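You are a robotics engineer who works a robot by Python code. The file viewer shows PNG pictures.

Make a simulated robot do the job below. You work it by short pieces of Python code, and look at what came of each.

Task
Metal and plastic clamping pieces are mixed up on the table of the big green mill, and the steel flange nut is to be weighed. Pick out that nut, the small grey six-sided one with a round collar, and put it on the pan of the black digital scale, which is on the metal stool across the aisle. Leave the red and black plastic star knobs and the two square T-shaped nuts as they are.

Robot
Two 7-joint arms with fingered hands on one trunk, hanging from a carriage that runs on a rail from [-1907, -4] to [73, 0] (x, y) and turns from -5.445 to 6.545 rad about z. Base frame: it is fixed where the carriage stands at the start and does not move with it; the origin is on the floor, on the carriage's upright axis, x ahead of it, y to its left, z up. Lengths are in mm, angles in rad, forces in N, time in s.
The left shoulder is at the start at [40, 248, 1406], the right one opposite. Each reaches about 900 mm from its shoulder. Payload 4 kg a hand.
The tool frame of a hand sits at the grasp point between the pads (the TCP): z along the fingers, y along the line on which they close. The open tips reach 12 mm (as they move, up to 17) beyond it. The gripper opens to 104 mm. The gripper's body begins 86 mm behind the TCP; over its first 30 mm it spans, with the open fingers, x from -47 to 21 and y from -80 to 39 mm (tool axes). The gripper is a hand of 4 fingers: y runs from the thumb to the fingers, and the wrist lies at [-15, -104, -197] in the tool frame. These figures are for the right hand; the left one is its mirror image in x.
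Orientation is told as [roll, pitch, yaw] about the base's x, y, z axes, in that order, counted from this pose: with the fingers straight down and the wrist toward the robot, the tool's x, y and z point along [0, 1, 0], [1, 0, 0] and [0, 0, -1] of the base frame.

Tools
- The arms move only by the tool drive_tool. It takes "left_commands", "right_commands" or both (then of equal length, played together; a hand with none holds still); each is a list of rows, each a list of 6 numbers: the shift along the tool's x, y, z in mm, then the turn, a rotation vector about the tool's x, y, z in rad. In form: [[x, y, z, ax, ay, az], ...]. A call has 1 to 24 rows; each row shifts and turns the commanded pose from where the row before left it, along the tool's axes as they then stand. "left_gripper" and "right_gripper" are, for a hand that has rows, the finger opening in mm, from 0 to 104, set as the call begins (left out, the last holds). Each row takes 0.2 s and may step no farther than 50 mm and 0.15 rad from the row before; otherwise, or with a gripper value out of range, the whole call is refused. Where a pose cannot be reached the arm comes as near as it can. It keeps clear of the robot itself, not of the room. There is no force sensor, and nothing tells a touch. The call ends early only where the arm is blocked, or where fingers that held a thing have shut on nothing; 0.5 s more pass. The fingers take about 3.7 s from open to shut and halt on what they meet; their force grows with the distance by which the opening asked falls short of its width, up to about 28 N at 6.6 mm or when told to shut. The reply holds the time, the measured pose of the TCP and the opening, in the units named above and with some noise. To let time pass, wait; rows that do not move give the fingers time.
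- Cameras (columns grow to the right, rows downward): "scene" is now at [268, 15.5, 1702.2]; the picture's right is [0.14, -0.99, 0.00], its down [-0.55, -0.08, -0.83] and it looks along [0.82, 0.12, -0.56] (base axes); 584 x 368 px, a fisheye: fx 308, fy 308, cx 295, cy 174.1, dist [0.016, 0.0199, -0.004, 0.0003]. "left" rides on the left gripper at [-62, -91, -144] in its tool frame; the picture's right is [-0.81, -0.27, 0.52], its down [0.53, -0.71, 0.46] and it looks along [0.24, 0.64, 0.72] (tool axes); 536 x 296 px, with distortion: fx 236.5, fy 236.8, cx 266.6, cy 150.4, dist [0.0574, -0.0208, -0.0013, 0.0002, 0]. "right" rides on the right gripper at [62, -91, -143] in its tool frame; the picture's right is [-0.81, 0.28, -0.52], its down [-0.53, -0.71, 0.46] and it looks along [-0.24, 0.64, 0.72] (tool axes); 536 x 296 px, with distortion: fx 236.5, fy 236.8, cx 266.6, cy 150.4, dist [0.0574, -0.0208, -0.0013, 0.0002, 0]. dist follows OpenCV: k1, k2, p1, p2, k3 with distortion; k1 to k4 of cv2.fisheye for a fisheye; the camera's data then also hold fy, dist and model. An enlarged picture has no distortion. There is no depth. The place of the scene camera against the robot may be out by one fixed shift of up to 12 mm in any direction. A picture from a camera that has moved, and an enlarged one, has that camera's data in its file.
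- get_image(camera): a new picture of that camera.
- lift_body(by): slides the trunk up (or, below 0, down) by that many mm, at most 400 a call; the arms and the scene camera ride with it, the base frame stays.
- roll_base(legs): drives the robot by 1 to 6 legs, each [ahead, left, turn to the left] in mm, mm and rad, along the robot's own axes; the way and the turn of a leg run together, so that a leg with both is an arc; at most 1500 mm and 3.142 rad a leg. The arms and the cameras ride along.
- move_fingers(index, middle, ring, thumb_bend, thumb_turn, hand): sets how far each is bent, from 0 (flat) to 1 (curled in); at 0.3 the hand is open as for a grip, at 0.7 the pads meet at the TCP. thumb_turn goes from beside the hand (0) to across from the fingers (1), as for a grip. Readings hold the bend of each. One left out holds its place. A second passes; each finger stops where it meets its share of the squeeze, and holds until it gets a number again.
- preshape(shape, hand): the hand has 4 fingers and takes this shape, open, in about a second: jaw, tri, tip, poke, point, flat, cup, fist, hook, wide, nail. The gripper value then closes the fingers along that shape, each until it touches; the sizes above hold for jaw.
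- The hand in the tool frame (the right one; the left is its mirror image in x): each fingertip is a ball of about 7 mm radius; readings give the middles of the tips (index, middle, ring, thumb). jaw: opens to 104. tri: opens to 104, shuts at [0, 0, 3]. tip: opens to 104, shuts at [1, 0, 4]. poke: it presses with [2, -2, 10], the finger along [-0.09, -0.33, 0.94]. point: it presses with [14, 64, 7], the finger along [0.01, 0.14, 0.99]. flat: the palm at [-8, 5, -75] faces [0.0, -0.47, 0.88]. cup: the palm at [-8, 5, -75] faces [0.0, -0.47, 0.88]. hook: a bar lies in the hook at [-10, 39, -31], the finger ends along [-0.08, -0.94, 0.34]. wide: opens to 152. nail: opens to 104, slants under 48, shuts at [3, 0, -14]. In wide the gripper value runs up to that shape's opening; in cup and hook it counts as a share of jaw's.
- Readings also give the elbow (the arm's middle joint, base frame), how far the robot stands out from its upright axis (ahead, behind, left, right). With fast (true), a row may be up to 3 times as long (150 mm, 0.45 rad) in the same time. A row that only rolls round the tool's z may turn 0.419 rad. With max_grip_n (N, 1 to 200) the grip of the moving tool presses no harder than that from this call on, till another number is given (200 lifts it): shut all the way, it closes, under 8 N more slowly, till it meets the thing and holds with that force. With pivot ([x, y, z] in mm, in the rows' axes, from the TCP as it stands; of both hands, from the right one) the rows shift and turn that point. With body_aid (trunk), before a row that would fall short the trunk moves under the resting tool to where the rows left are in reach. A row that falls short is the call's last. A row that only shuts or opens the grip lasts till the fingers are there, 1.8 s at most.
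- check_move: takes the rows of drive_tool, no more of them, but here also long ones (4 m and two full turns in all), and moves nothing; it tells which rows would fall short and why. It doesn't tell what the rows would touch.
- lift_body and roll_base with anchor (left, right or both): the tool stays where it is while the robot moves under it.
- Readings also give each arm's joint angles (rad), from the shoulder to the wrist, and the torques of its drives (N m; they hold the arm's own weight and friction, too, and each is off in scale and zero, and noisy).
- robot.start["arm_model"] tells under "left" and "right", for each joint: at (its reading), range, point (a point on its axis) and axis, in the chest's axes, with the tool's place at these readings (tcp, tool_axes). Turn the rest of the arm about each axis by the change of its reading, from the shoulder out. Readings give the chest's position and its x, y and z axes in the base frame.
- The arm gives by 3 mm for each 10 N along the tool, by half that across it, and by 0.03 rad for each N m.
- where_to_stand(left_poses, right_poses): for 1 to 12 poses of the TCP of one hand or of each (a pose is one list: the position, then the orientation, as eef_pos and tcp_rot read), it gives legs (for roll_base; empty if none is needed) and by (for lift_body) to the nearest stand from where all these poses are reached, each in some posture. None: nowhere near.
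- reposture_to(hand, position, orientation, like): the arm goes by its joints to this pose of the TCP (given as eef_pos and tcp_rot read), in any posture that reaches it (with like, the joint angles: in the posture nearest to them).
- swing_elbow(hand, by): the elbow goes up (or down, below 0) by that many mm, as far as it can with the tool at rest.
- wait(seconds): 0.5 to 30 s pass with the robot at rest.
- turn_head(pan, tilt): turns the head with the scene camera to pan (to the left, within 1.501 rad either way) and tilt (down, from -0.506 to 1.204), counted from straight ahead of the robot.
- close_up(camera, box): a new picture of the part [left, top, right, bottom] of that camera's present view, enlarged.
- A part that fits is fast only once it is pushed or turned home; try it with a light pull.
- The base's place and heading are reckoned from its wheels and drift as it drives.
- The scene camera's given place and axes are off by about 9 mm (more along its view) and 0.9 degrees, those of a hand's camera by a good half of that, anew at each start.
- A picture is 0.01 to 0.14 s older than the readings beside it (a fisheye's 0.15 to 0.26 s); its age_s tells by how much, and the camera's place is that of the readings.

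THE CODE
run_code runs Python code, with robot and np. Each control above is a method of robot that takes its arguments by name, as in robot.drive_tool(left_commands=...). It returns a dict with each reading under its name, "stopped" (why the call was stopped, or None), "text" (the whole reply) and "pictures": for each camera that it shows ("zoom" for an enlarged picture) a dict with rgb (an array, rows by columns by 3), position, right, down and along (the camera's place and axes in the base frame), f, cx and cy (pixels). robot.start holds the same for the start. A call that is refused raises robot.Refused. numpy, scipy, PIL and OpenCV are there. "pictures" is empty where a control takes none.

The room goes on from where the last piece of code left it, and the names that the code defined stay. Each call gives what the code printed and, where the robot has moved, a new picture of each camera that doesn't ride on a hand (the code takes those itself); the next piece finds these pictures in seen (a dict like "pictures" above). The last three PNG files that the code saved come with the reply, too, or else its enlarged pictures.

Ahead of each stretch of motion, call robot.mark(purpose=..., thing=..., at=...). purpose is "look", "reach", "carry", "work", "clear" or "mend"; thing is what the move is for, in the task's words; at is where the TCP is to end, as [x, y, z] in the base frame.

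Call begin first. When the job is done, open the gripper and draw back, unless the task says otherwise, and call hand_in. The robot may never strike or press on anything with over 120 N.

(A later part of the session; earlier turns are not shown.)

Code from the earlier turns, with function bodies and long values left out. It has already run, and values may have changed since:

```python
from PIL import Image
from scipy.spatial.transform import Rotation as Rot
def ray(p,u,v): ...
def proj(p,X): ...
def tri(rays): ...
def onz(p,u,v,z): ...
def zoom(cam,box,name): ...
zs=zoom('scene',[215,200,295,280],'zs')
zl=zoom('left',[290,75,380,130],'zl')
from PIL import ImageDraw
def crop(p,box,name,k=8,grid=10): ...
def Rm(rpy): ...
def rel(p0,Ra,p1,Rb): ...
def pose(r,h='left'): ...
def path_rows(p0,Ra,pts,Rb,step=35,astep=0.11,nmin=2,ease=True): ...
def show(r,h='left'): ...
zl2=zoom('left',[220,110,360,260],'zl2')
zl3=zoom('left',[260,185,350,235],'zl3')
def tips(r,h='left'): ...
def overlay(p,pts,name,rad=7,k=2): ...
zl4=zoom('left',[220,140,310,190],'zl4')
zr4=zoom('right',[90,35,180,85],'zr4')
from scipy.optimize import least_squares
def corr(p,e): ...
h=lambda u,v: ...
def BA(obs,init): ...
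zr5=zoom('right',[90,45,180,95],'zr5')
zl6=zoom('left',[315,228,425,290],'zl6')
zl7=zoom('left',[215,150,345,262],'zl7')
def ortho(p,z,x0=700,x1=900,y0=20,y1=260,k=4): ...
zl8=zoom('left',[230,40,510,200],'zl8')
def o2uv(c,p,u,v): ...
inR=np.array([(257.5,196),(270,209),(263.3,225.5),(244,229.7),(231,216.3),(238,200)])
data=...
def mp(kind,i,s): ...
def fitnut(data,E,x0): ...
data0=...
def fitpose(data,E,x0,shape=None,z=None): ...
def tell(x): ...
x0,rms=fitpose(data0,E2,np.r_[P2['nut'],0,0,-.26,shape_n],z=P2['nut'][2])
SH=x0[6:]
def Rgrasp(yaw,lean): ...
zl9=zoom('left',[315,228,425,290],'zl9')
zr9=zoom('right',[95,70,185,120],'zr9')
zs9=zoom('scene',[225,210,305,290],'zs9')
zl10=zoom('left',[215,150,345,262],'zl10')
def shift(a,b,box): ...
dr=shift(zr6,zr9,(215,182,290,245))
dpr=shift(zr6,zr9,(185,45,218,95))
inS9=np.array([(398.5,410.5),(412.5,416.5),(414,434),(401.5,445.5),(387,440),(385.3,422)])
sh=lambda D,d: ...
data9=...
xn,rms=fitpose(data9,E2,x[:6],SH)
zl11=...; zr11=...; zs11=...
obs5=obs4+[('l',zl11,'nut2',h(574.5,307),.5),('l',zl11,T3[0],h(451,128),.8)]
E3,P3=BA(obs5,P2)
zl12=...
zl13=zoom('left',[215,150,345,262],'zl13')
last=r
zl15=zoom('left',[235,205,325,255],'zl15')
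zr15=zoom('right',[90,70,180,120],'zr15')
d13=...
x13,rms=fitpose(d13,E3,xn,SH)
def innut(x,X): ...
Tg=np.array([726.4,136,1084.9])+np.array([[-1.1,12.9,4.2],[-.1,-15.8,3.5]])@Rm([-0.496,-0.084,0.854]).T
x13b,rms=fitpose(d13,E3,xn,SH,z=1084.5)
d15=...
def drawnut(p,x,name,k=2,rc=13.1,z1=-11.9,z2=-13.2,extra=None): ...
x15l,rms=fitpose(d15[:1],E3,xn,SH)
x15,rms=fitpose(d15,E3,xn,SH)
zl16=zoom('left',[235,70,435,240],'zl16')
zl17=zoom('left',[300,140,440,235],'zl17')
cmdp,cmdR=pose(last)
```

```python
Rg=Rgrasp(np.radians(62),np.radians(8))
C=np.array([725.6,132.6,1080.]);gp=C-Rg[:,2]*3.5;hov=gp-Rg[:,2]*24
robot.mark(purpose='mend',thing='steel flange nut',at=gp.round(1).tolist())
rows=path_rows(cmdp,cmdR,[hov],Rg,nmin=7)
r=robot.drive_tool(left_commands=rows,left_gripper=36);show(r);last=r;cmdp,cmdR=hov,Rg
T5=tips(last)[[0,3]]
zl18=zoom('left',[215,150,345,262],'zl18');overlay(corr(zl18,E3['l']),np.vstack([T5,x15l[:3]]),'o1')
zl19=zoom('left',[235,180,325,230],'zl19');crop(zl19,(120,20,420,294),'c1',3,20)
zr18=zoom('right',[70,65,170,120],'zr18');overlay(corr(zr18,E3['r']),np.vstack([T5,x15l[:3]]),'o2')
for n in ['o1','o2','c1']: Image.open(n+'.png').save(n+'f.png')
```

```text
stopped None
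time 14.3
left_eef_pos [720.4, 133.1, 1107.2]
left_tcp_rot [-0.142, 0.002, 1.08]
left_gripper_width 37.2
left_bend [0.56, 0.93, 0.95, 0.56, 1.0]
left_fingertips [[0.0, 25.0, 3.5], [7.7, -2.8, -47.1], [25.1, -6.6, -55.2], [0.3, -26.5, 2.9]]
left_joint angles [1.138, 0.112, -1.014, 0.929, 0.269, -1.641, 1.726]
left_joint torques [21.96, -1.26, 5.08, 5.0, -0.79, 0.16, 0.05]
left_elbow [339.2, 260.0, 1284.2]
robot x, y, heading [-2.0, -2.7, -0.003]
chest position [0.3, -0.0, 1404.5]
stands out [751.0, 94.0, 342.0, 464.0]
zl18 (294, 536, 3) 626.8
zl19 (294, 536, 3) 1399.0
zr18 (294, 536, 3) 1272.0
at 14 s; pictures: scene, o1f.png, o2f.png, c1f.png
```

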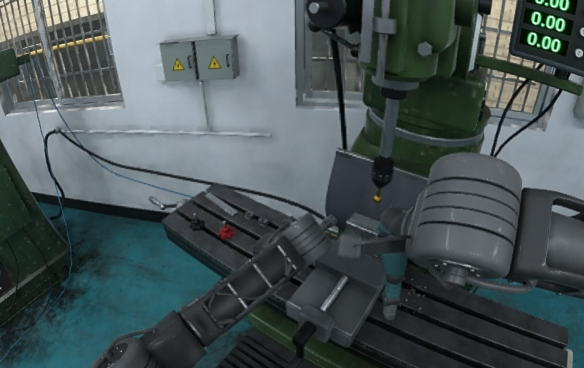

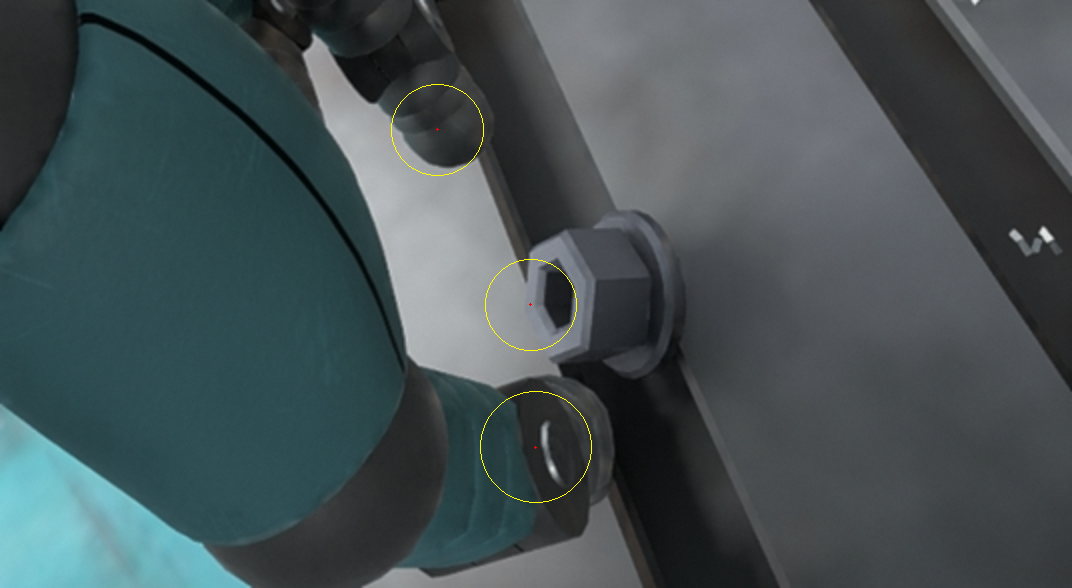

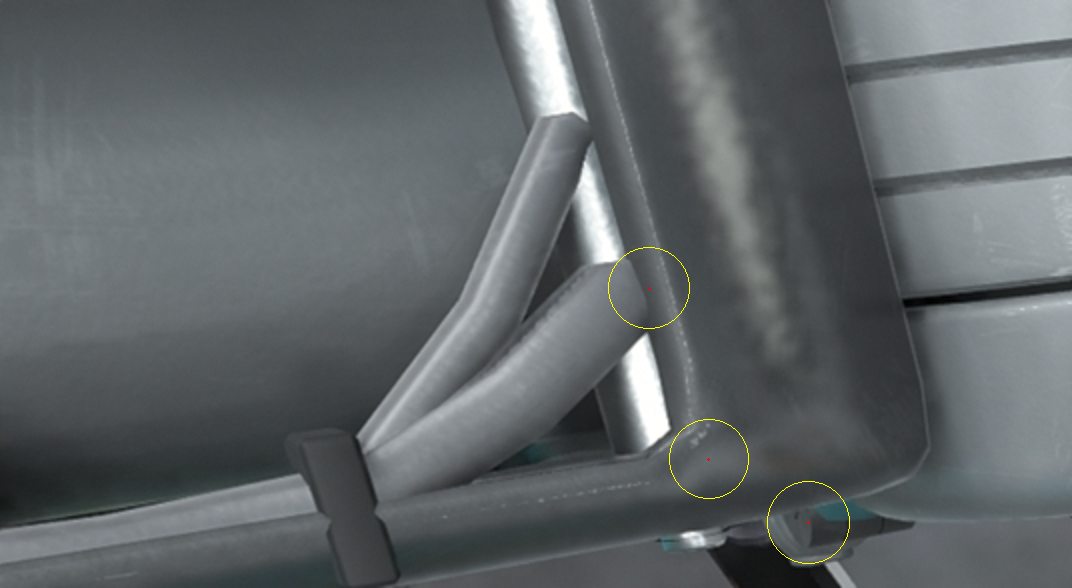

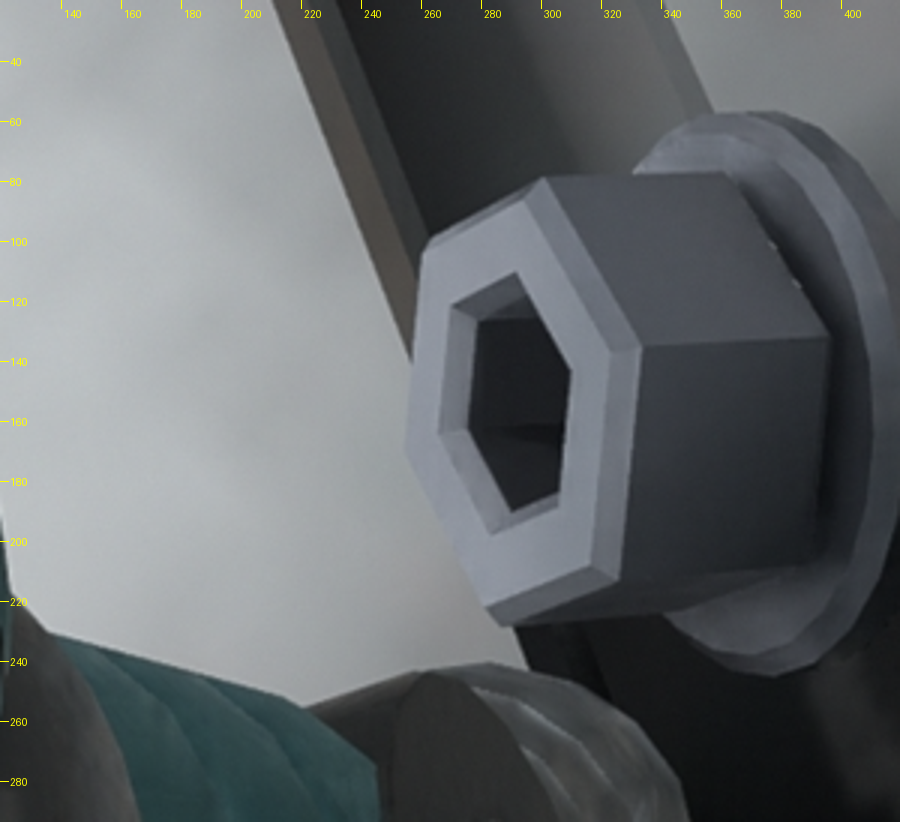

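```python
d19=[('l',zl19,{'top':{0:(294,86),1:(323,136.5),2:(316.5,208),3:(281,222),4:(254.5,168),5:(260,104.5)},'in':{0:(291.5,110),1:(310,143),2:(305.7,188.5),3:(283.5,197.5),4:(265.7,163.5),5:(270,121.5)},'ch':{0:(301,78.5),1:(333.5,134.5),2:(326,213),3:(287,228.5)},'bot':{0:(361.5,76.5),1:(396,131.5),2:(389.5,207)}})]
x19,rms=fitpose(d19,E3,x15l,SH);print(rms);tell(x19)
xx,rms=fitpose(d19+d15[:1],E3,x15l,SH);print(rms);tell(xx)
views={'0':(zl,[545.8,327.4,1348.6],[0,0,.001]),'1':(zl3,[762.3,181,1159.4],[-.003,-.002,.252]),'2':(zl6,[777.3,186.4,1090.2],[-.003,-.002,.253]),'3':(zl9,[777.4,186.3,1090.6],[-.003,-.002,.253]),
'4':(zl11,[712.8,143.4,1109.6],[-.498,-.081,.855]),'5':(zl12,[726,136.2,1084.5],[-.496,-.084,.856]),'6':(zl13,[726.4,136,1084.9],[-.496,-.084,.854]),'7':(zl15,[727.5,135.2,1125.6],[-.496,-.086,.855]),'8':(zl19,last['left_eef_pos'],last['left_tcp_rot'])}
for k,(p,t,e) in views.items():
    R=Rm(e);print(k,R.T@(p['position']-t),(R.T@p['along']).round(4).tolist(),(R.T@p['right']).round(4).tolist(),p['age_s'])
zl20=zoom('left',[235,40,470,240],'zl20')
ims=[ortho(corr(p,E3['l']),1073,700,880,30,190,k=2.5) for p in [zl2,zl8,zl11,zl12,zl17,zl20]]
Image.fromarray(np.vstack([np.hstack(ims[:3]),np.hstack(ims[3:])])).save('or.png')
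```

```text
0.6122093983907858
top [ 725.1  132.6 1083.2] tilt 43.1 toward 153.4
  flat az 48.3 el 13.7
  flat az 94.6 el -25.9
  flat az 166.6 el -42.3
2.0701393570089097
top [ 725.5  137.1 1075. ] tilt 41.8 toward 154.1
  flat az 48.5 el 13.5
  flat az 95.6 el -25.1
  flat az 166.7 el -41.1
0 [ -62.7  -91.  -143.6] [0.2428, 0.6441, 0.7253] [-0.8116, -0.2747, 0.5155] 0.073
1 [ -61.7  -91.  -144.4] [0.2432, 0.6445, 0.725] [-0.8104, -0.2757, 0.5169] 0.085
2 [ -60.8  -91.4 -143.2] [0.2448, 0.6446, 0.7243] [-0.8095, -0.2752, 0.5185] 0.09
3 [ -60.7  -91.5 -143.2] [0.2446, 0.645, 0.724] [-0.8099, -0.2748, 0.5183] 0.102
4 [ -62.4  -91.3 -144.9] [0.2446, 0.6461, 0.723] [-0.8104, -0.2731, 0.5183] 0.093
5 [ -62.6  -91.3 -144.8] [0.2412, 0.6444, 0.7256] [-0.8096, -0.2785, 0.5166] 0.098
6 [ -62.6  -91.4 -144.7] [0.2418, 0.6453, 0.7247] [-0.8103, -0.2765, 0.5166] 0.102
7 [ -60.8  -91.8 -144.6] [0.2456, 0.6436, 0.7248] [-0.8097, -0.2749, 0.5185] 0.081
8 [ -63.6  -89.4 -143.1] [0.2451, 0.6432, 0.7254] [-0.8103, -0.2751, 0.5175] 0.087
zl20 (294, 536, 3) 351.4
at 14 s; pictures: zl20.png, or.png
```

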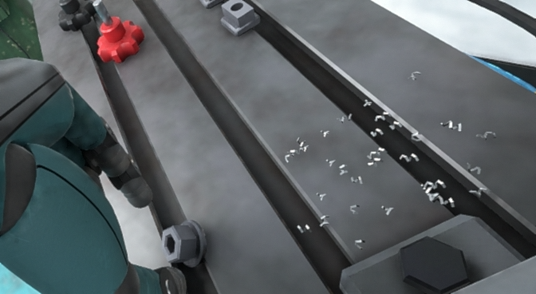

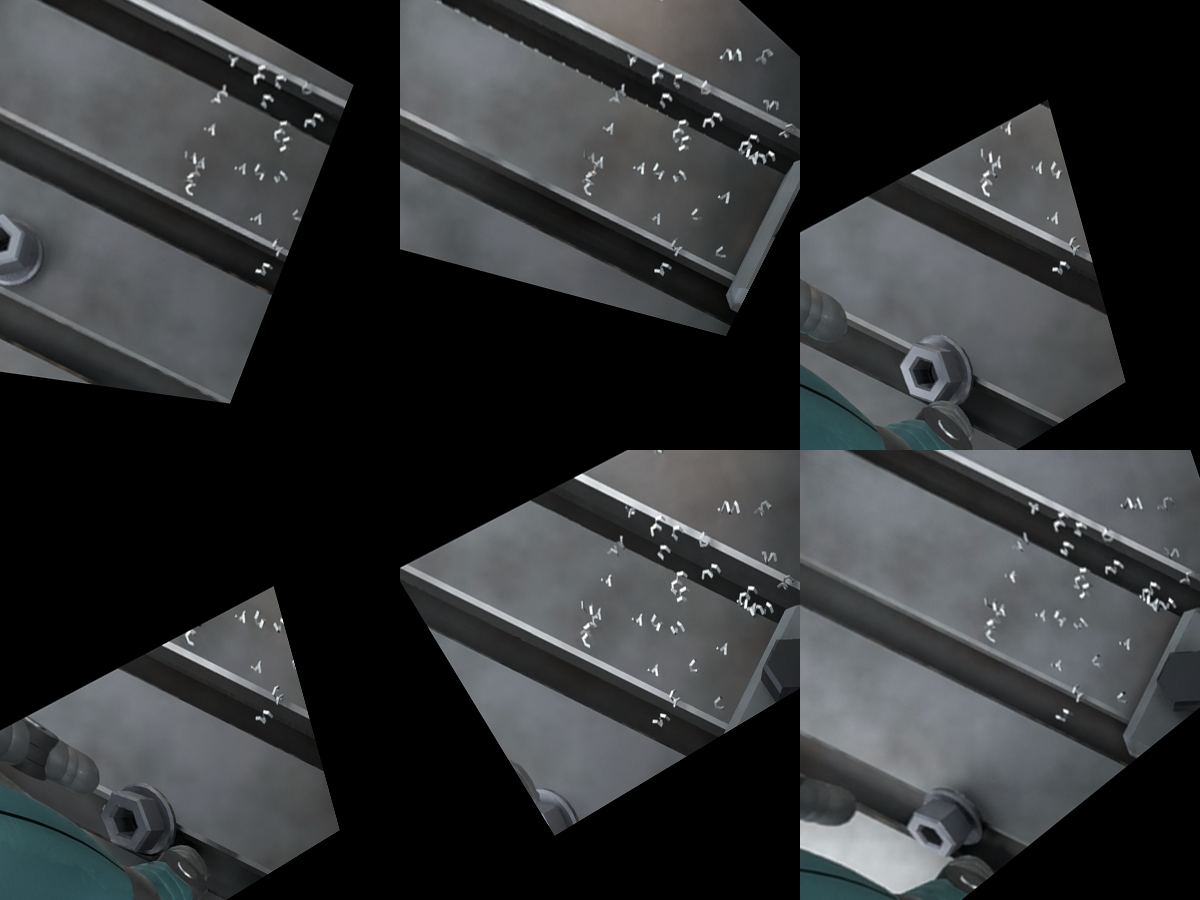

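```python
cam_t0=np.array([-62,-91.1,-144.]);al=np.array([.2435,.6445,.7247]);rt=np.array([-.8102,-.2753,.5174]);al/=np.linalg.norm(al);rt-=al*(rt@al);rt/=np.linalg.norm(rt);cam_R0=np.array([rt,np.cross(al,rt),al]).T
def ouv(p,u,v): return tuple(proj(corr(p,E3['l']),[880-v/2.5,190-u/2.5,1073])[0])
O=[] # view key or 's'/'r', pic, target, uv, sigma
for k,p,L in [('1',zl2,[(210,130),(262,270),(257,219),(241,169)]),('2',zl8,[(208,129),(262,269),(256,219),(239,168)]),('4',zl11,[(207,128),(261,268),(253,218),(237,168)]),('5',zl12,[None,(264,266),(257,217),(241,166)]),('7',zl17,[(207,130),(261,270),(253,220),(238,169)]),('8',zl20,[(210,126),(263,265),(256,215),(241,165)])]:
    for n,uv in zip(['ch1','ch2','ch4','ch5'],L):
        if uv: O.append((k,p,('pt',n),ouv(p,*uv),.5))
for c,p,k,uv,s in obs5:
    if isinstance(k,str) and (k in('t1','t2','redtop','ch3') or (k in('ch1','ch2') and c!='l')):
        v={id(zl):'0',id(zl2):'1',id(zl8):'2'}[id(p)] if c=='l' else c
        O.append((v,p,('pt',k),uv,.5))
O+=[('7',zl16,('pt','t2'),(195,50),.7),('7',zl16,('pt','t1'),(162,26),.8),('8',zl20,('pt','t2'),(237,6.5),.8),
('0',zl,('nut',0,None,0),(409,167.5),.3),('s',zs,('nut',0,None,0),(365.3,362.7),.4),('r',zr4,('nut',0,None,0),h(472,461),.4),
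('4',zl11,('nut',1,None,0),h(574,307.7),.25),('5',zl12,('nut',1,None,0),h(477,260),.25),
('r',zr9,('nut',1,None,0),tuple(inR.mean(0)+dr),.3),('s',zs9,('nut',1,None,0),tuple(inS9.mean(0)),.3),
('3',zl10,('pin',),(272,216.5),.3),('r',zr5,('pin',),(225+dpr[0],214+dpr[1]),.3),('s',zs9,('pin',),(315.3,328),.4),
('1',zl4,('tip','1'),h(510,362),.4),('r',zr4,('tip','1'),h(564,118),.5),('2',zl7,('tip','2'),(226.5,67),.4),('r',zr5,('tip','2'),(259,138),.5),('4',zl11,('tip','4'),h(451,127),.4),('8',zl18,('tip','8'),h(448,122),.4),('6',zl13,('tip','6'),(236,92),.4)]
tipread={'1':[.3,27.1,3.8],'2':[.2,23.1,4.1],'4':[-.2,24.8,3.9],'8':[0,25.5,3.5],'6':[-1.1,12.9,4.2]}
for v,ni,(c,p,D) in [('1',0,data0[0]),('2',1,data[0]),('3',1,data9[0]),('7',2,d15[0]),('8',2,d19[0]),('6',3,d13[0])]:
    for kind,dd in D.items():
        for i,uv in dd.items(): O.append((v,p,('nut',ni,kind,i),uv,.1))
def fullBA(O,views,nuts0,tipread):
    vk=list(views);pts={n:P3[n] for n in ['t1','t2','redtop','ch1','ch2','ch3']};pts.update(ch4=[792,87,1074],ch5=[812,94,1074]);pk=list(pts);tk=list(tipread)
    parts=[('he',np.zeros(6)),('s',np.zeros(6)),('r',np.zeros(6)),('sh',SH),('pin',np.array([-9,-37,-21.]))]+[('v'+k,np.zeros(6)) for k in vk]+[('p'+k,np.array(pts[k],float)) for k in pk]+[('n%d'%i,n[:6]) for i,n in enumerate(nuts0)]+[('t'+k,np.array(tipread[k],float)) for k in tk]
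    idx={};i=0
    for n,a in parts: idx[n]=slice(i,i+len(a));i+=len(a)
    def unpack(x):
        g={n:x[s] for n,s in idx.items()}
        H={k:(np.array(views[k][1])+g['v'+k][:3],Rot.from_rotvec(g['v'+k][3:]).as_matrix()@Rm(views[k][2])) for k in vk}
        return g,H
    def res(x):
        g,H=unpack(x);out=[]
        ct=cam_t0+cam_R0@g['he'][:3];cR=cam_R0@Rot.from_rotvec(g['he'][3:]).as_matrix()
        NR=[Rot.from_rotvec(g['n%d'%i][3:]).as_matrix() for i in range(len(nuts0))]
        for v,p,t,uv,s in O:
            if t[0]=='pt': X=g['p'+t[1]]
            elif t[0]=='nut': X=g['n%d'%t[1]][:3]+(NR[t[1]]@mp(t[2],t[3],g['sh']) if t[2] else 0)
            elif t[0]=='pin': X=H['3'][0]+H['3'][1]@g['pin']
            else: X=H[t[1]][0]+H[t[1]][1]@g['t'+t[1]]
            if v in('s','r'): q=corr(p,g[v]);c=np.array([q['right'],q['down'],q['along']])@(X-q['position'])
            else: c=cR.T@(H[v][1].T@(X-H[v][0])-ct)
            out+=list((c[:2]/c[2]*p['f']+[p['cx'],p['cy']]-uv)*c[2]/p['f']/s)
        for k in vk:
            p=views[k][0];out+=list(g['v'+k][:3]/.8)+list(g['v'+k][3:]/.0025)
            out+=list((H[k][0]+H[k][1]@cam_t0-p['position'])/.8)+list(Rot.from_matrix((H[k][1]@cam_R0).T@np.array([p['right'],p['down'],p['along']]).T).as_rotvec()/.0025)
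        for k in tk: out+=list((g['t'+k]-tipread[k])/.8)
        out+=list(g['he']/[2.5,2.5,4,.0055,.0055,.0055])+list(g['r']/[2.5,2.5,4,.0055,.0055,.0055])+list(g['s']/[7,7,9,.01,.01,.01])+[(g['pin'][0]+9.2)/.6]
        return np.array(out)
    s=least_squares(res,np.concatenate([a for n,a in parts]),x_scale='jac',max_nfev=15)
    g,H=unpack(s.x);sd=np.sqrt(np.diag(np.linalg.inv(s.jac.T@s.jac)))
    print('rms',np.sqrt((s.fun**2).mean()),'max',np.abs(s.fun).max(),'he',g['he'][:3],np.degrees(g['he'][3:]).round(2).tolist(),sd[:3],'shape',g['sh'].round(2).tolist(),'pin',g['pin'])
    return g,H
g,H=fullBA(O,views,[x0,xn,x15l,x13],tipread)
for k in views: print(k,g['v'+k][:3])
for i in range(4): tell(g['n%d'%i])
print([g['pch%d'%i][2].round(1) for i in range(1,6)])
print('failed grip tips in nut frame',innut(g['n3'],H['6'][0]+np.array([g['t6'],[-.1,-15.8,3.5]])@H['6'][1].T))
axn=Rot.from_rotvec(g['n2'][3:]).as_matrix()[:,2]
print('grip centre in tool',H['8'][1].T@(g['n2'][:3]-axn*5.5-H['8'][0]),'index',g['t8'])
```

```text
rms 0.5571313515085706 max 2.8541341243172083 he [-1.2 -1.2  6. ] [-0.13, -0.49, -0.04] [0.6 0.6 1.3] shape [9.55, 6.14, 10.56, 1.08, 11.11] pin [ -8.5 -34.6 -18.1]
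0 [ 0.1 -0.4 -0.1]
1 [0.  0.4 0.4]
2 [-0.6  0.6 -0.6]
3 [-0.5  0.6 -0.6]
4 [ 0.2 -0.4  0.7]
5 [ 0.2 -0.1  0.6]
6 [ 0.  -0.2  0.4]
7 [-1.  -0.3 -0.8]
8 [ 1.   0.7 -0. ]
top [ 780.3  187.  1085.4] tilt 0.8 toward -139.9
  flat az 14.7 el 0.7
  flat az 74.7 el 0.6
  flat az 134.7 el -0.1
top [ 726.5  136.9 1082.6] tilt 31.3 toward 153.8
  flat az 44.2 el 11.6
  flat az 96.9 el -18.4
  flat az 162.4 el -31.0
top [ 724.4  134.8 1081.3] tilt 43.1 toward 153.7
  flat az 48.4 el 13.9
  flat az 94.7 el -25.7
  flat az 166.5 el -42.3
top [ 725.9  135.8 1078.4] tilt 41.7 toward 154.8
  flat az 46.9 el 15.3
  flat az 93.8 el -23.4
  flat az 163.6 el -41.3
[np.float64(1073.4), np.float64(1073.6), np.float64(1075.8), np.float64(1073.7), np.float64(1073.1)]
failed grip tips in nut frame [[ 14.4  -2.6  -0.7]
 [-13.8  -6.1   3.3]]
grip centre in tool [-1.7  2.5 30.5] index [-0.1 25.2  3.8]
at 14 s; pictures: none, as the robot has not moved
```

```python
ph,el=np.radians(57.5),np.radians(5.5)
yv=np.array([np.cos(ph)*np.cos(el),np.sin(ph)*np.cos(el),np.sin(el)])
zv=Rgrasp(ph,np.radians(12))[:,2];zv=zv-yv*(zv@yv);zv/=np.linalg.norm(zv)
Rg=np.array([np.cross(yv,zv),yv,zv]).T
C=g['n2'][:3]-axn*5.8
gp=C-Rg@[-.3,-.8,3.6]
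off=H['8'][0]-cmdp;print('off',off,'C',C,'gp',gp, innut(g['n2'],[C+yv*16,C-yv*16]))
tp=gp-off*.7
rows=path_rows(cmdp,cmdR,[tp-zv*14,tp],Rg,nmin=6)
ck=robot.check_move(left_commands=rows);print(ck['text'])
if ck['text'].startswith('every row'):
    robot.mark(purpose='mend',thing='steel flange nut',at=gp.round(1).tolist())
    r=robot.drive_tool(left_commands=rows,left_gripper=32);show(r);last=r;cmdp,cmdR=tp,Rg
    zl21=zoom('left',[230,168,330,224],'zl21');crop(zl21,(130,0,400,294),'c1',3,20)
    zl22=zoom('left',[215,150,345,262],'zl22');Image.fromarray(zl22['rgb']).resize((1072,588),Image.BICUBIC).save('zl22.png')
```

```text
off [-0.8 -0.6 -0.1] C [ 728.   133.1 1077. ] gp [ 727.3  134.  1080.5] [[ 15.6   3.4  -5.9]
 [-15.6  -3.4  -5.7]]
every row is in reach
left fingertips at the last pose, as now bent (base frame): [[742.0, 155.0, 1079.0], [709.0, 138.0, 1124.0], [691.0, 144.0, 1128.0], [714.0, 112.0, 1075.0]]
stopped None
time 15.9
left_eef_pos [727.6, 132.0, 1078.8]
left_tcp_rot [-0.209, -0.098, 1.0]
left_gripper_width 30.3
left_bend [0.57, 0.93, 0.95, 0.58, 1.0]
left_fingertips [[0.2, 22.2, 4.0], [9.2, -3.8, -47.4], [25.1, -6.6, -55.2], [-0.6, -23.3, 3.0]]
left_joint angles [1.068, 0.155, -1.075, 1.009, 0.176, -1.534, 1.772]
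left_joint torques [21.22, -0.75, 5.66, 5.3, -0.73, 0.0, 0.01]
left_elbow [331.9, 274.2, 1262.5]
robot x, y, heading [-2.0, -2.7, -0.003]
chest position [0.4, -0.0, 1404.6]
stands out [755.0, 94.0, 355.0, 464.0]
zl21 (294, 536, 3) 1246.5
zl22 (294, 536, 3) 626.8
at 16 s; pictures: scene, zl21.png, c1.png, zl22.png
```

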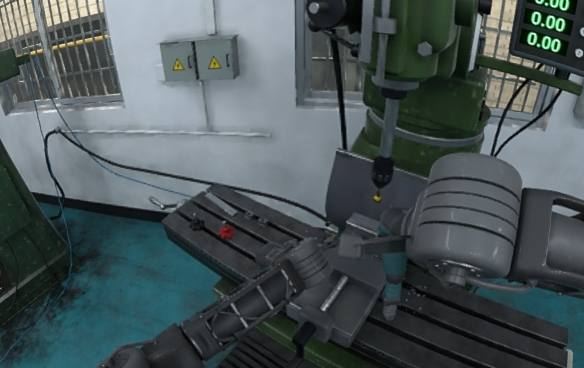

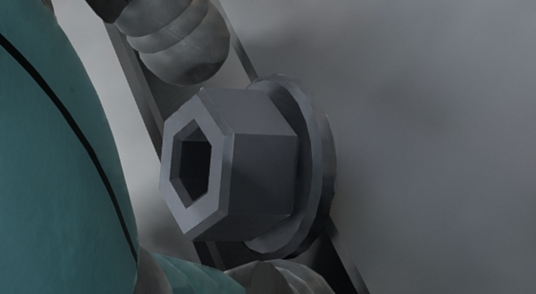

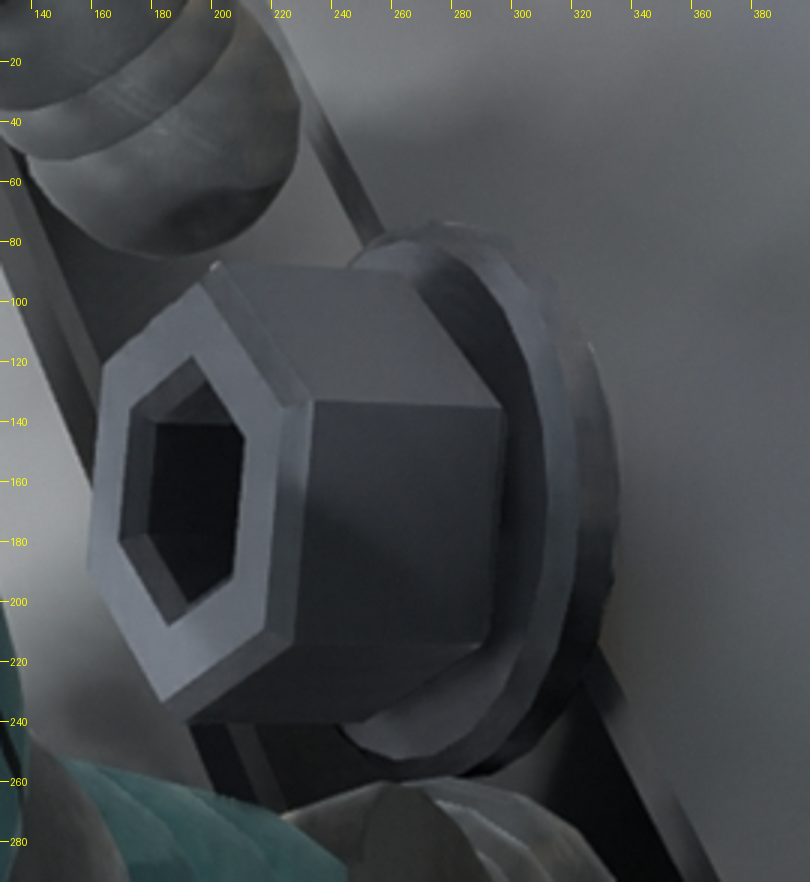

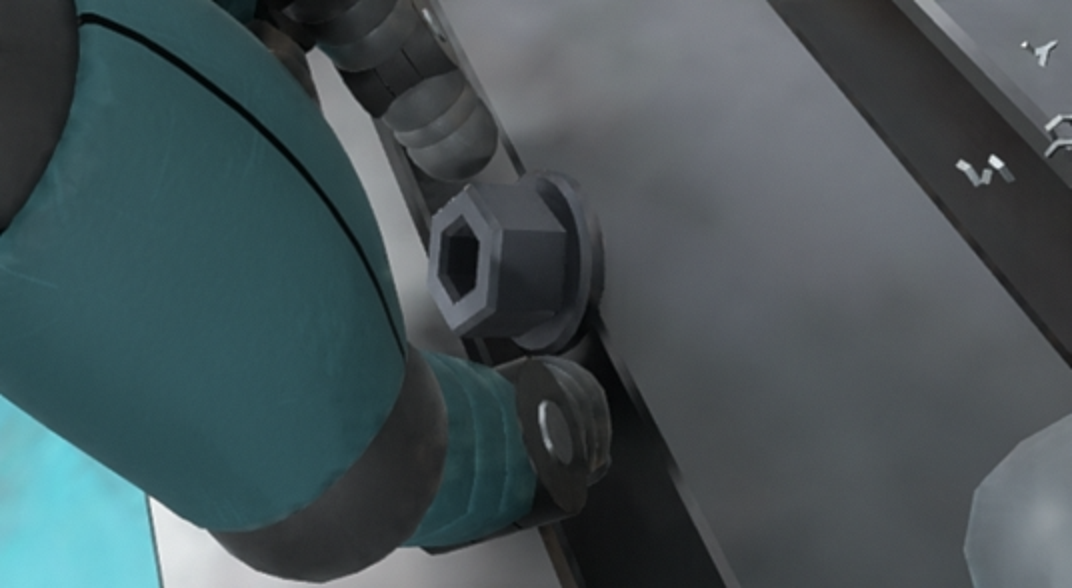

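```python
d21={'top':{0:(196,94),1:(222.5,136),2:(217,208.5),3:(184,233.5),4:(158.5,189),5:(163.5,122)},'in':{0:(193.3,118),1:(211.3,146),2:(207.3,191.5),3:(186,208),4:(169.3,179.5),5:(173,136)},'ch':{0:(203,86.5),1:(234,133),2:(227.5,214),3:(191.5,241)},'bot':{0:(263,89.5),1:(297,135.5),2:(290,214),3:(251,240)}}
views['9']=(zl21,last['left_eef_pos'],last['left_tcp_rot']);tipread['9']=[.2,22.2,4.]
O2=O+[('9',zl21,('nut',2,k,i),uv,.1) for k,dd in d21.items() for i,uv in dd.items()]+[('9',zl21,('tip','9'),(184,39.5),.4),('9',zl22,('pt','ch2'),h(984,170),.5),('9',zl22,('pt','ch4'),h(1042,52),.5)]
g,H=fullBA(O2,views,[g['n%d'%i] for i in range(4)],tipread)
print(g['v9'][:3]);tell(g['n2'])
print('tips in nut frame',innut(g['n2'],H['9'][0]+np.array([g['t9'],[-.6,-23.3,3.],[-.5,14,4.2],[-.1,-15.5,3.5]])@H['9'][1].T))
print('ball',tri([ray(corr(zr11,g['r']),*h(867,218)),ray(corr(zr15,g['r']),*h(914,62)),ray(corr(zs11,g['s']),440,204),ray(zl22,*h(1080,540))]),zl22['position'])
print(ray(zr11,*h(867,218))[1]*100,ray(zr15,*h(914,62))[1]*100)
l5=robot.get_image(camera='left')['pictures']['left'];Image.fromarray(l5['rgb']).resize((1072,592),Image.LANCZOS).save('l5.png')
```

```text
rms 0.5689017522558344 max 2.858006191432048 he [-1.2 -1.2  6. ] [-0.15, -0.5, -0.06] [0.6 0.6 1.2] shape [9.56, 6.15, 10.58, 1.1, 11.12] pin [ -8.4 -34.6 -18. ]
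[-0.4  1.6  0.9]
top [ 724.6  135.  1080.5] tilt 43.1 toward 153.5
  flat az 48.4 el 13.8
  flat az 94.7 el -25.9
  flat az 166.6 el -42.4
tips in nut frame [[ 21.9   5.1  -6.1]
 [-22.6  -5.4  -5.5]
 [ 13.7   3.1  -6.5]
 [-15.1  -3.1  -5.7]]
ball (array([ 685.1,   77.2, 1224.7]), [26.2, 18.9, 13.0, 49.1]) [ 696.2   29.3 1223.4]
[ 61.8  24.9 -74.6] [ 67.   22.6 -70.7]
at 16 s; pictures: l5.png
```

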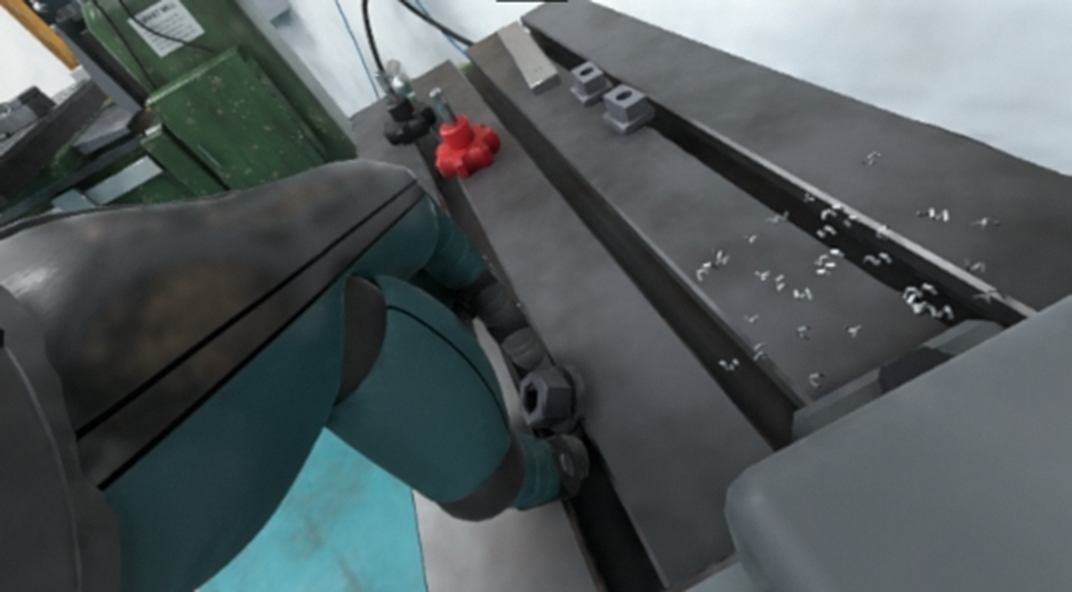

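```python
r=robot.drive_tool(left_commands=[[0,0,0,0,0,0]],left_gripper=0,max_grip_n=9);show(r);last=r
zl23=zoom('left',[230,168,330,224],'zl23');crop(zl23,(130,0,400,294),'c1',3,20)
```

```text
stopped None
time 17.4
left_eef_pos [727.4, 132.0, 1078.8]
left_tcp_rot [-0.209, -0.098, 1.0]
left_gripper_width 14.6
left_bend [0.64, 0.96, 0.98, 0.62, 1.0]
left_fingertips [[-0.2, 13.1, 4.0], [9.5, -2.6, -52.5], [24.7, -6.4, -59.5], [-0.1, -18.9, 2.6]]
left_joint angles [1.068, 0.155, -1.075, 1.009, 0.176, -1.534, 1.772]
left_joint torques [21.77, -1.88, 5.68, 5.14, -0.78, 0.06, 0.04]
left_elbow [331.9, 274.2, 1262.5]
robot x, y, heading [-2.0, -2.7, -0.003]
chest position [0.3, 0.1, 1404.5]
stands out [751.0, 94.0, 355.0, 464.0]
zl23 (294, 536, 3) 1246.5
at 17 s; pictures: scene, zl23.png, c1.png
```

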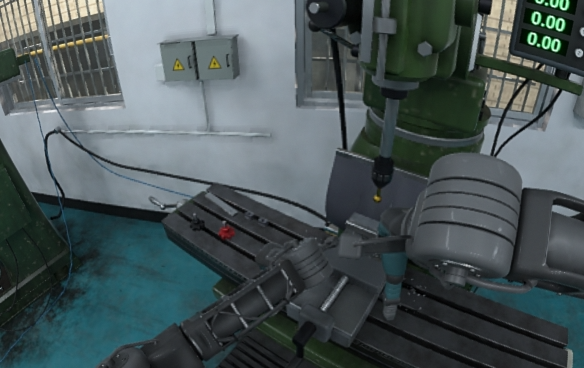

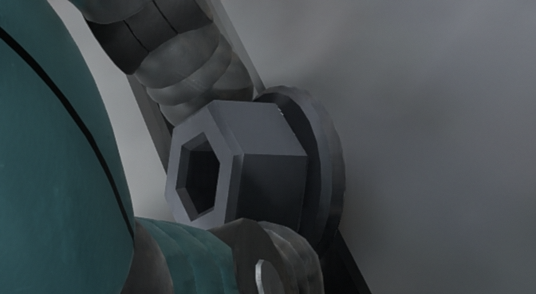

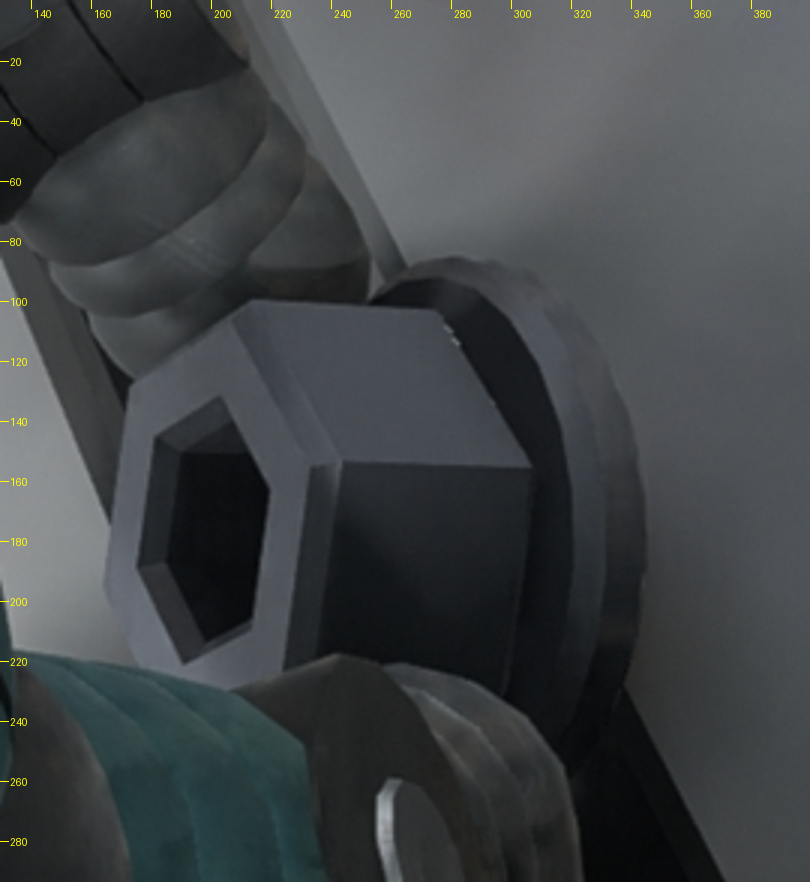

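```python
robot.mark(purpose='carry',thing='steel flange nut',at=(cmdp+[0,0,28]).round(1).tolist())
ds=[[0,0,3],[0,0,5],[0,0,6],[0,0,7],[0,0,7]]
rows=[list(cmdR.T@np.array(d))+[0,0,0] for d in ds]
r=robot.drive_tool(left_commands=rows);show(r);last=r;cmdp=cmdp+np.sum(ds,0)
zl24=zoom('left',[230,168,330,224],'zl24');crop(zl24,(130,0,400,294),'c1',3,20)
l6=robot.get_image(camera='left')['pictures']['left'];Image.fromarray(l6['rgb']).resize((1072,592),Image.LANCZOS).save('l6.png')
```

```text
stopped None
time 18.9
left_eef_pos [727.5, 133.6, 1107.7]
left_tcp_rot [-0.209, -0.098, 1.0]
left_gripper_width 14.5
left_bend [0.64, 1.0, 1.0, 0.62, 1.0]
left_fingertips [[-0.2, 13.1, 4.0], [8.3, -1.8, -58.6], [25.2, -5.3, -64.9], [-0.1, -18.9, 2.6]]
left_joint angles [1.107, 0.175, -1.077, 1.052, 0.209, -1.581, 1.756]
left_joint torques [21.39, -1.49, 6.27, 5.03, -0.94, 0.11, 0.12]
left_elbow [335.4, 278.2, 1274.1]
robot x, y, heading [-2.0, -2.7, -0.003]
chest position [0.2, 0.1, 1404.8]
stands out [751.0, 94.0, 361.0, 464.0]
zl24 (294, 536, 3) 1246.5
at 19 s; pictures: scene, zl24.png, c1.png, l6.png
```

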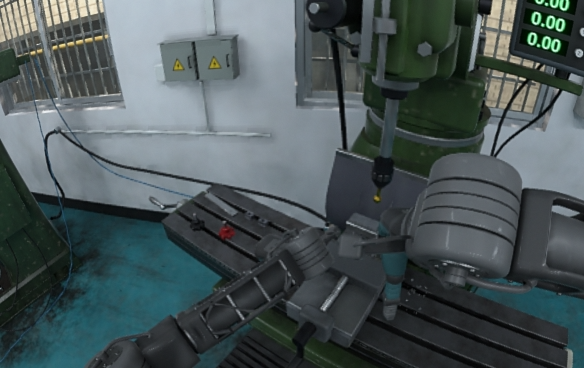

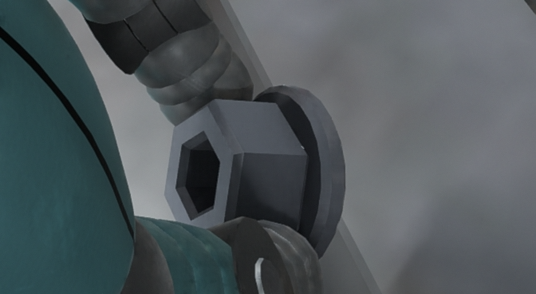

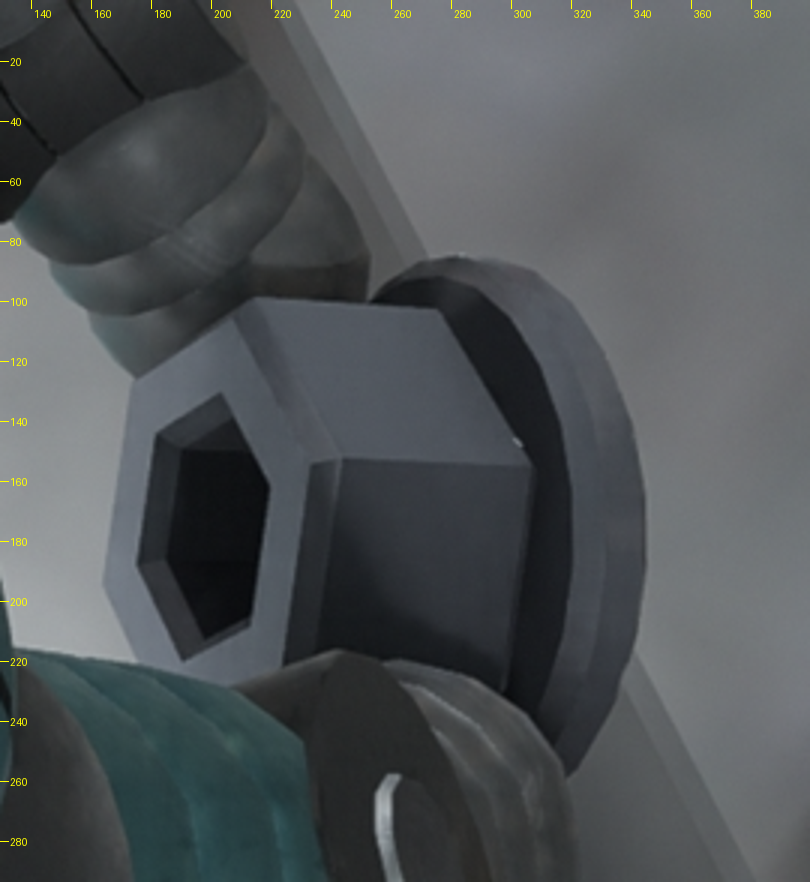

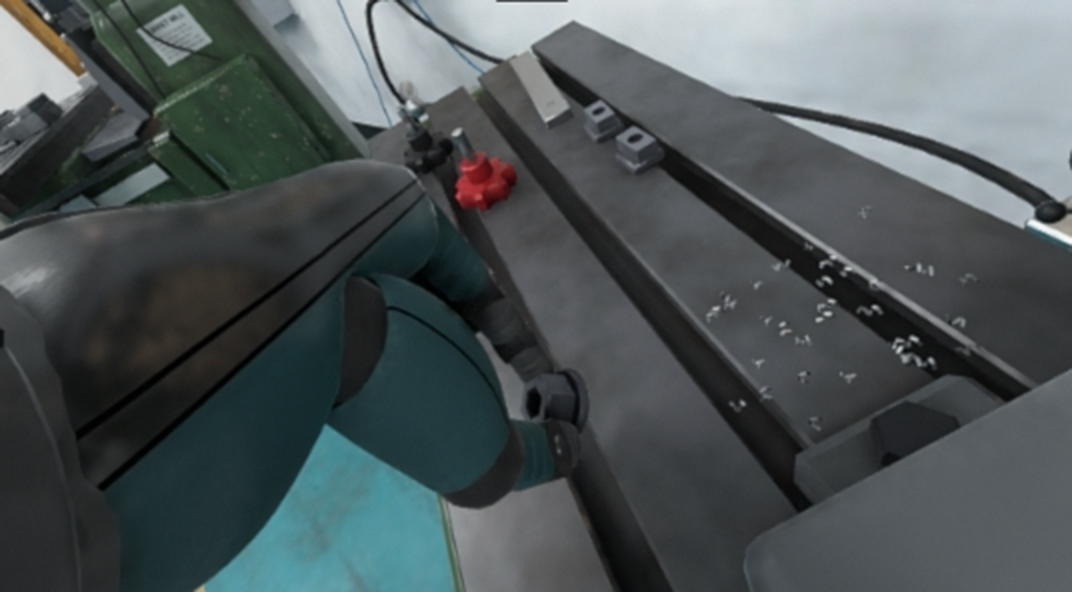

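```python
tp,tR=np.array([560,220,1260.]),Rm([0,0,0.5])
rows=path_rows(cmdp,cmdR,[[700,150,1240],tp],tR,step=35)
ck=robot.check_move(left_commands=rows);print(len(rows),ck['text'])
if ck['text'].startswith('every row'):
    robot.mark(purpose='carry',thing='steel flange nut',at=tp.tolist())
    r=robot.drive_tool(left_commands=rows);show(r);last=r;cmdp,cmdR=tp,tR
    zl25=zoom('left',[230,168,330,224],'zl25')
    zs25=zoom('scene',[170,180,310,280],'zs25')
    if r['stopped'] is None:
        robot.mark(purpose='look',thing='black digital scale on the metal stool',at=tp.tolist())
        r=robot.turn_head(pan=1.5,tilt=0.45);last=r
        s1=r['pictures']['scene'];Image.fromarray(s1['rgb']).resize((1168,736),Image.LANCZOS).save('s1.png')
```

```text
10 every row is in reach
left fingertips at the last pose, as now bent (base frame): [[571.0, 227.0, 1256.0], [554.0, 226.0, 1318.0], [543.0, 240.0, 1325.0], [544.0, 212.0, 1257.0]]
stopped None
time 21.4
left_eef_pos [559.9, 219.8, 1258.5]
left_tcp_rot [-0.002, 0.004, 0.499]
left_gripper_width 14.5
left_bend [0.64, 1.0, 1.0, 0.62, 1.0]
left_fingertips [[-0.2, 13.1, 4.0], [8.3, -1.8, -58.6], [25.2, -5.3, -64.9], [-0.1, -18.9, 2.6]]
left_joint angles [1.087, 0.717, -0.855, 1.957, 0.656, -1.936, 1.265]
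left_joint torques [17.29, 1.55, 8.27, 2.83, -0.61, 0.16, 0.02]
left_elbow [279.9, 444.6, 1300.2]
robot x, y, heading [-2.0, -2.7, -0.003]
chest position [0.3, -0.0, 1404.6]
stands out [603.0, 94.0, 524.0, 464.0]
zl25 (294, 536, 3) 1246.5
zs25 (584, 584, 3) 1176.6
Traceback (most recent call last):
  File "code34", line 13, in <module>
    s1=r['pictures']['scene'];Image.fromarray(s1['rgb']).resize((1168,736),Image.LANCZOS).save('s1.png')
       ~~~~~~~~~~~~~^^^^^^^^^
KeyError: 'scene'
at 23 s; pictures: scene, zl25.png, zs25.png
```

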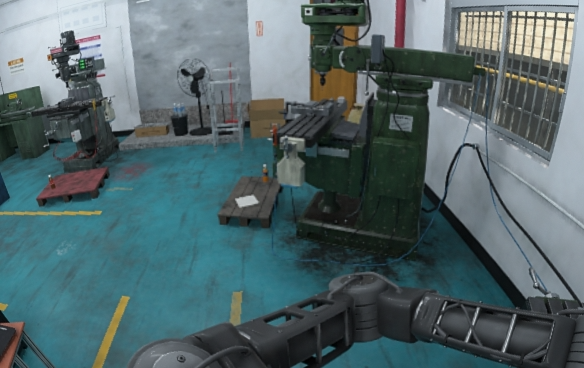

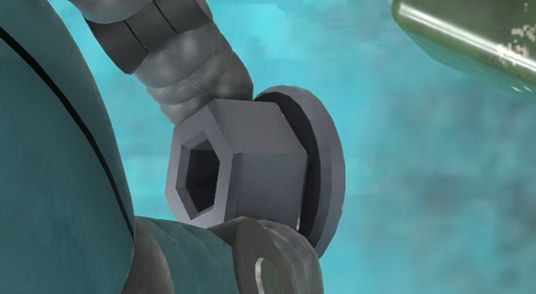

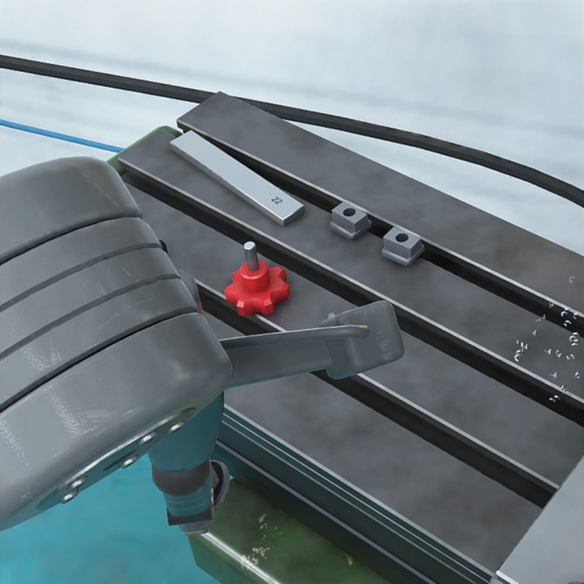

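```python
s1=seen['scene'];print({k:v for k,v in s1.items() if k!='rgb'})
q=corr(s1,g['s'])
for uv,z in [((22,324),0),((22,324),700),((50,365),0),((125,297),0),((100,365),0),((237,293),0),((297,236),0),((420,258),0),((290,185),800)]: print(uv,z,onz(q,*uv,z))
z=zoom('scene',[0,250,120,368],'zc')
print(robot.where_to_stand(left_poses=[[-2300,-200,900,0,0,3.14]])['text'])
print(robot.where_to_stand(left_poses=[[-1500,600,900,0,0,1.57]])['text'])
```

```text
{'position': array([ 168.3,  113.9, 1717.8]), 'right': array([ 1. , -0.1,  0. ]), 'down': array([-0. , -0.4, -0.9]), 'along': array([ 0.1,  0.9, -0.4]), 'f': 308.0, 'cx': 295.0, 'cy': 174.1, 'fy': 308.0, 'dist': array([ 0.,  0., -0.,  0.]), 'model': 'fisheye', 'age_s': 0.227}
(22, 324) 0 [-1882.5  1206.3     0. ]
(22, 324) 700 [-1047.5   758.9   700. ]
(50, 365) 0 [-1417.4   921.      0. ]
(125, 297) 0 [-1054.7  1606.      0. ]
(100, 365) 0 [-1032.5   994.      0. ]
(237, 293) 0 [-172.1 1673.5   -0. ]
(297, 236) 0 [ 323.2 2337.9    0. ]
(420, 258) 0 [1334.1 1889.1    0. ]
(290, 185) 800 [ 243.9 1823.8  800. ]
zc (584, 584, 3) 587.0
legs: None
by: None
legs: [[-1126.9, -2.2, 0.0]]
by: -100.0
at 23 s; pictures: scene, zc.png
```

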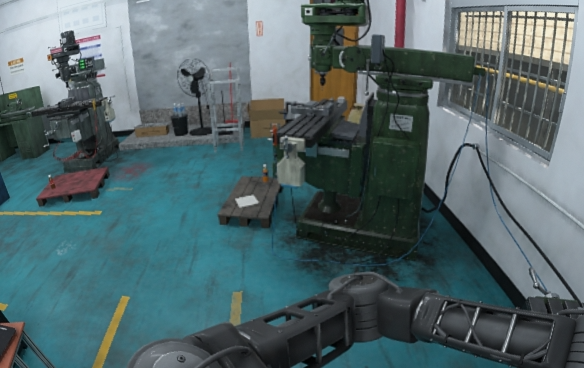

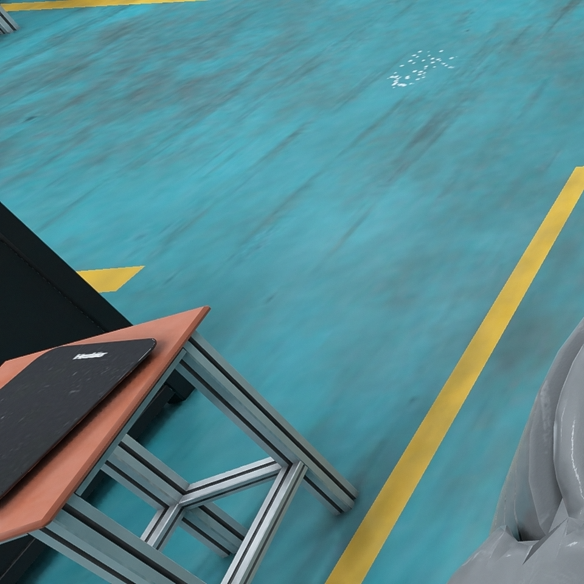

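```python
robot.mark(purpose='carry',thing='steel flange nut',at=[-220,560,1260])
r=robot.roll_base(legs=[[0,0,1.57]]);show(r);last=r
s2=robot.get_image(camera='scene')['pictures']['scene'];Image.fromarray(s2['rgb']).resize((1168,736),Image.LANCZOS).save('s2.png')
zl26=zoom('left',[230,168,330,224],'zl26')
```

```text
stopped None
time 27.4
left_eef_pos [-222.6, 558.4, 1260.4]
left_tcp_rot [0.003, -0.001, 2.08]
left_gripper_width 14.5
left_bend [0.64, 1.0, 1.0, 0.62, 1.0]
left_fingertips [[-0.2, 13.1, 4.0], [8.5, -2.0, -59.4], [25.1, -4.2, -66.3], [-0.1, -18.9, 2.6]]
left_joint angles [1.089, 0.716, -0.86, 1.957, 0.651, -1.937, 1.264]
left_joint torques [17.7, 1.6, 7.76, 2.39, -0.74, 0.2, 0.01]
left_elbow [-445.4, 277.8, 1302.0]
robot x, y, heading [4.5, -2.6, 1.58]
chest position [0.3, 0.1, 1404.6]
stands out [603.0, 94.0, 524.0, 464.0]
zl26 (294, 536, 3) 1246.5
at 27 s; pictures: scene, s2.png, zl26.png
```

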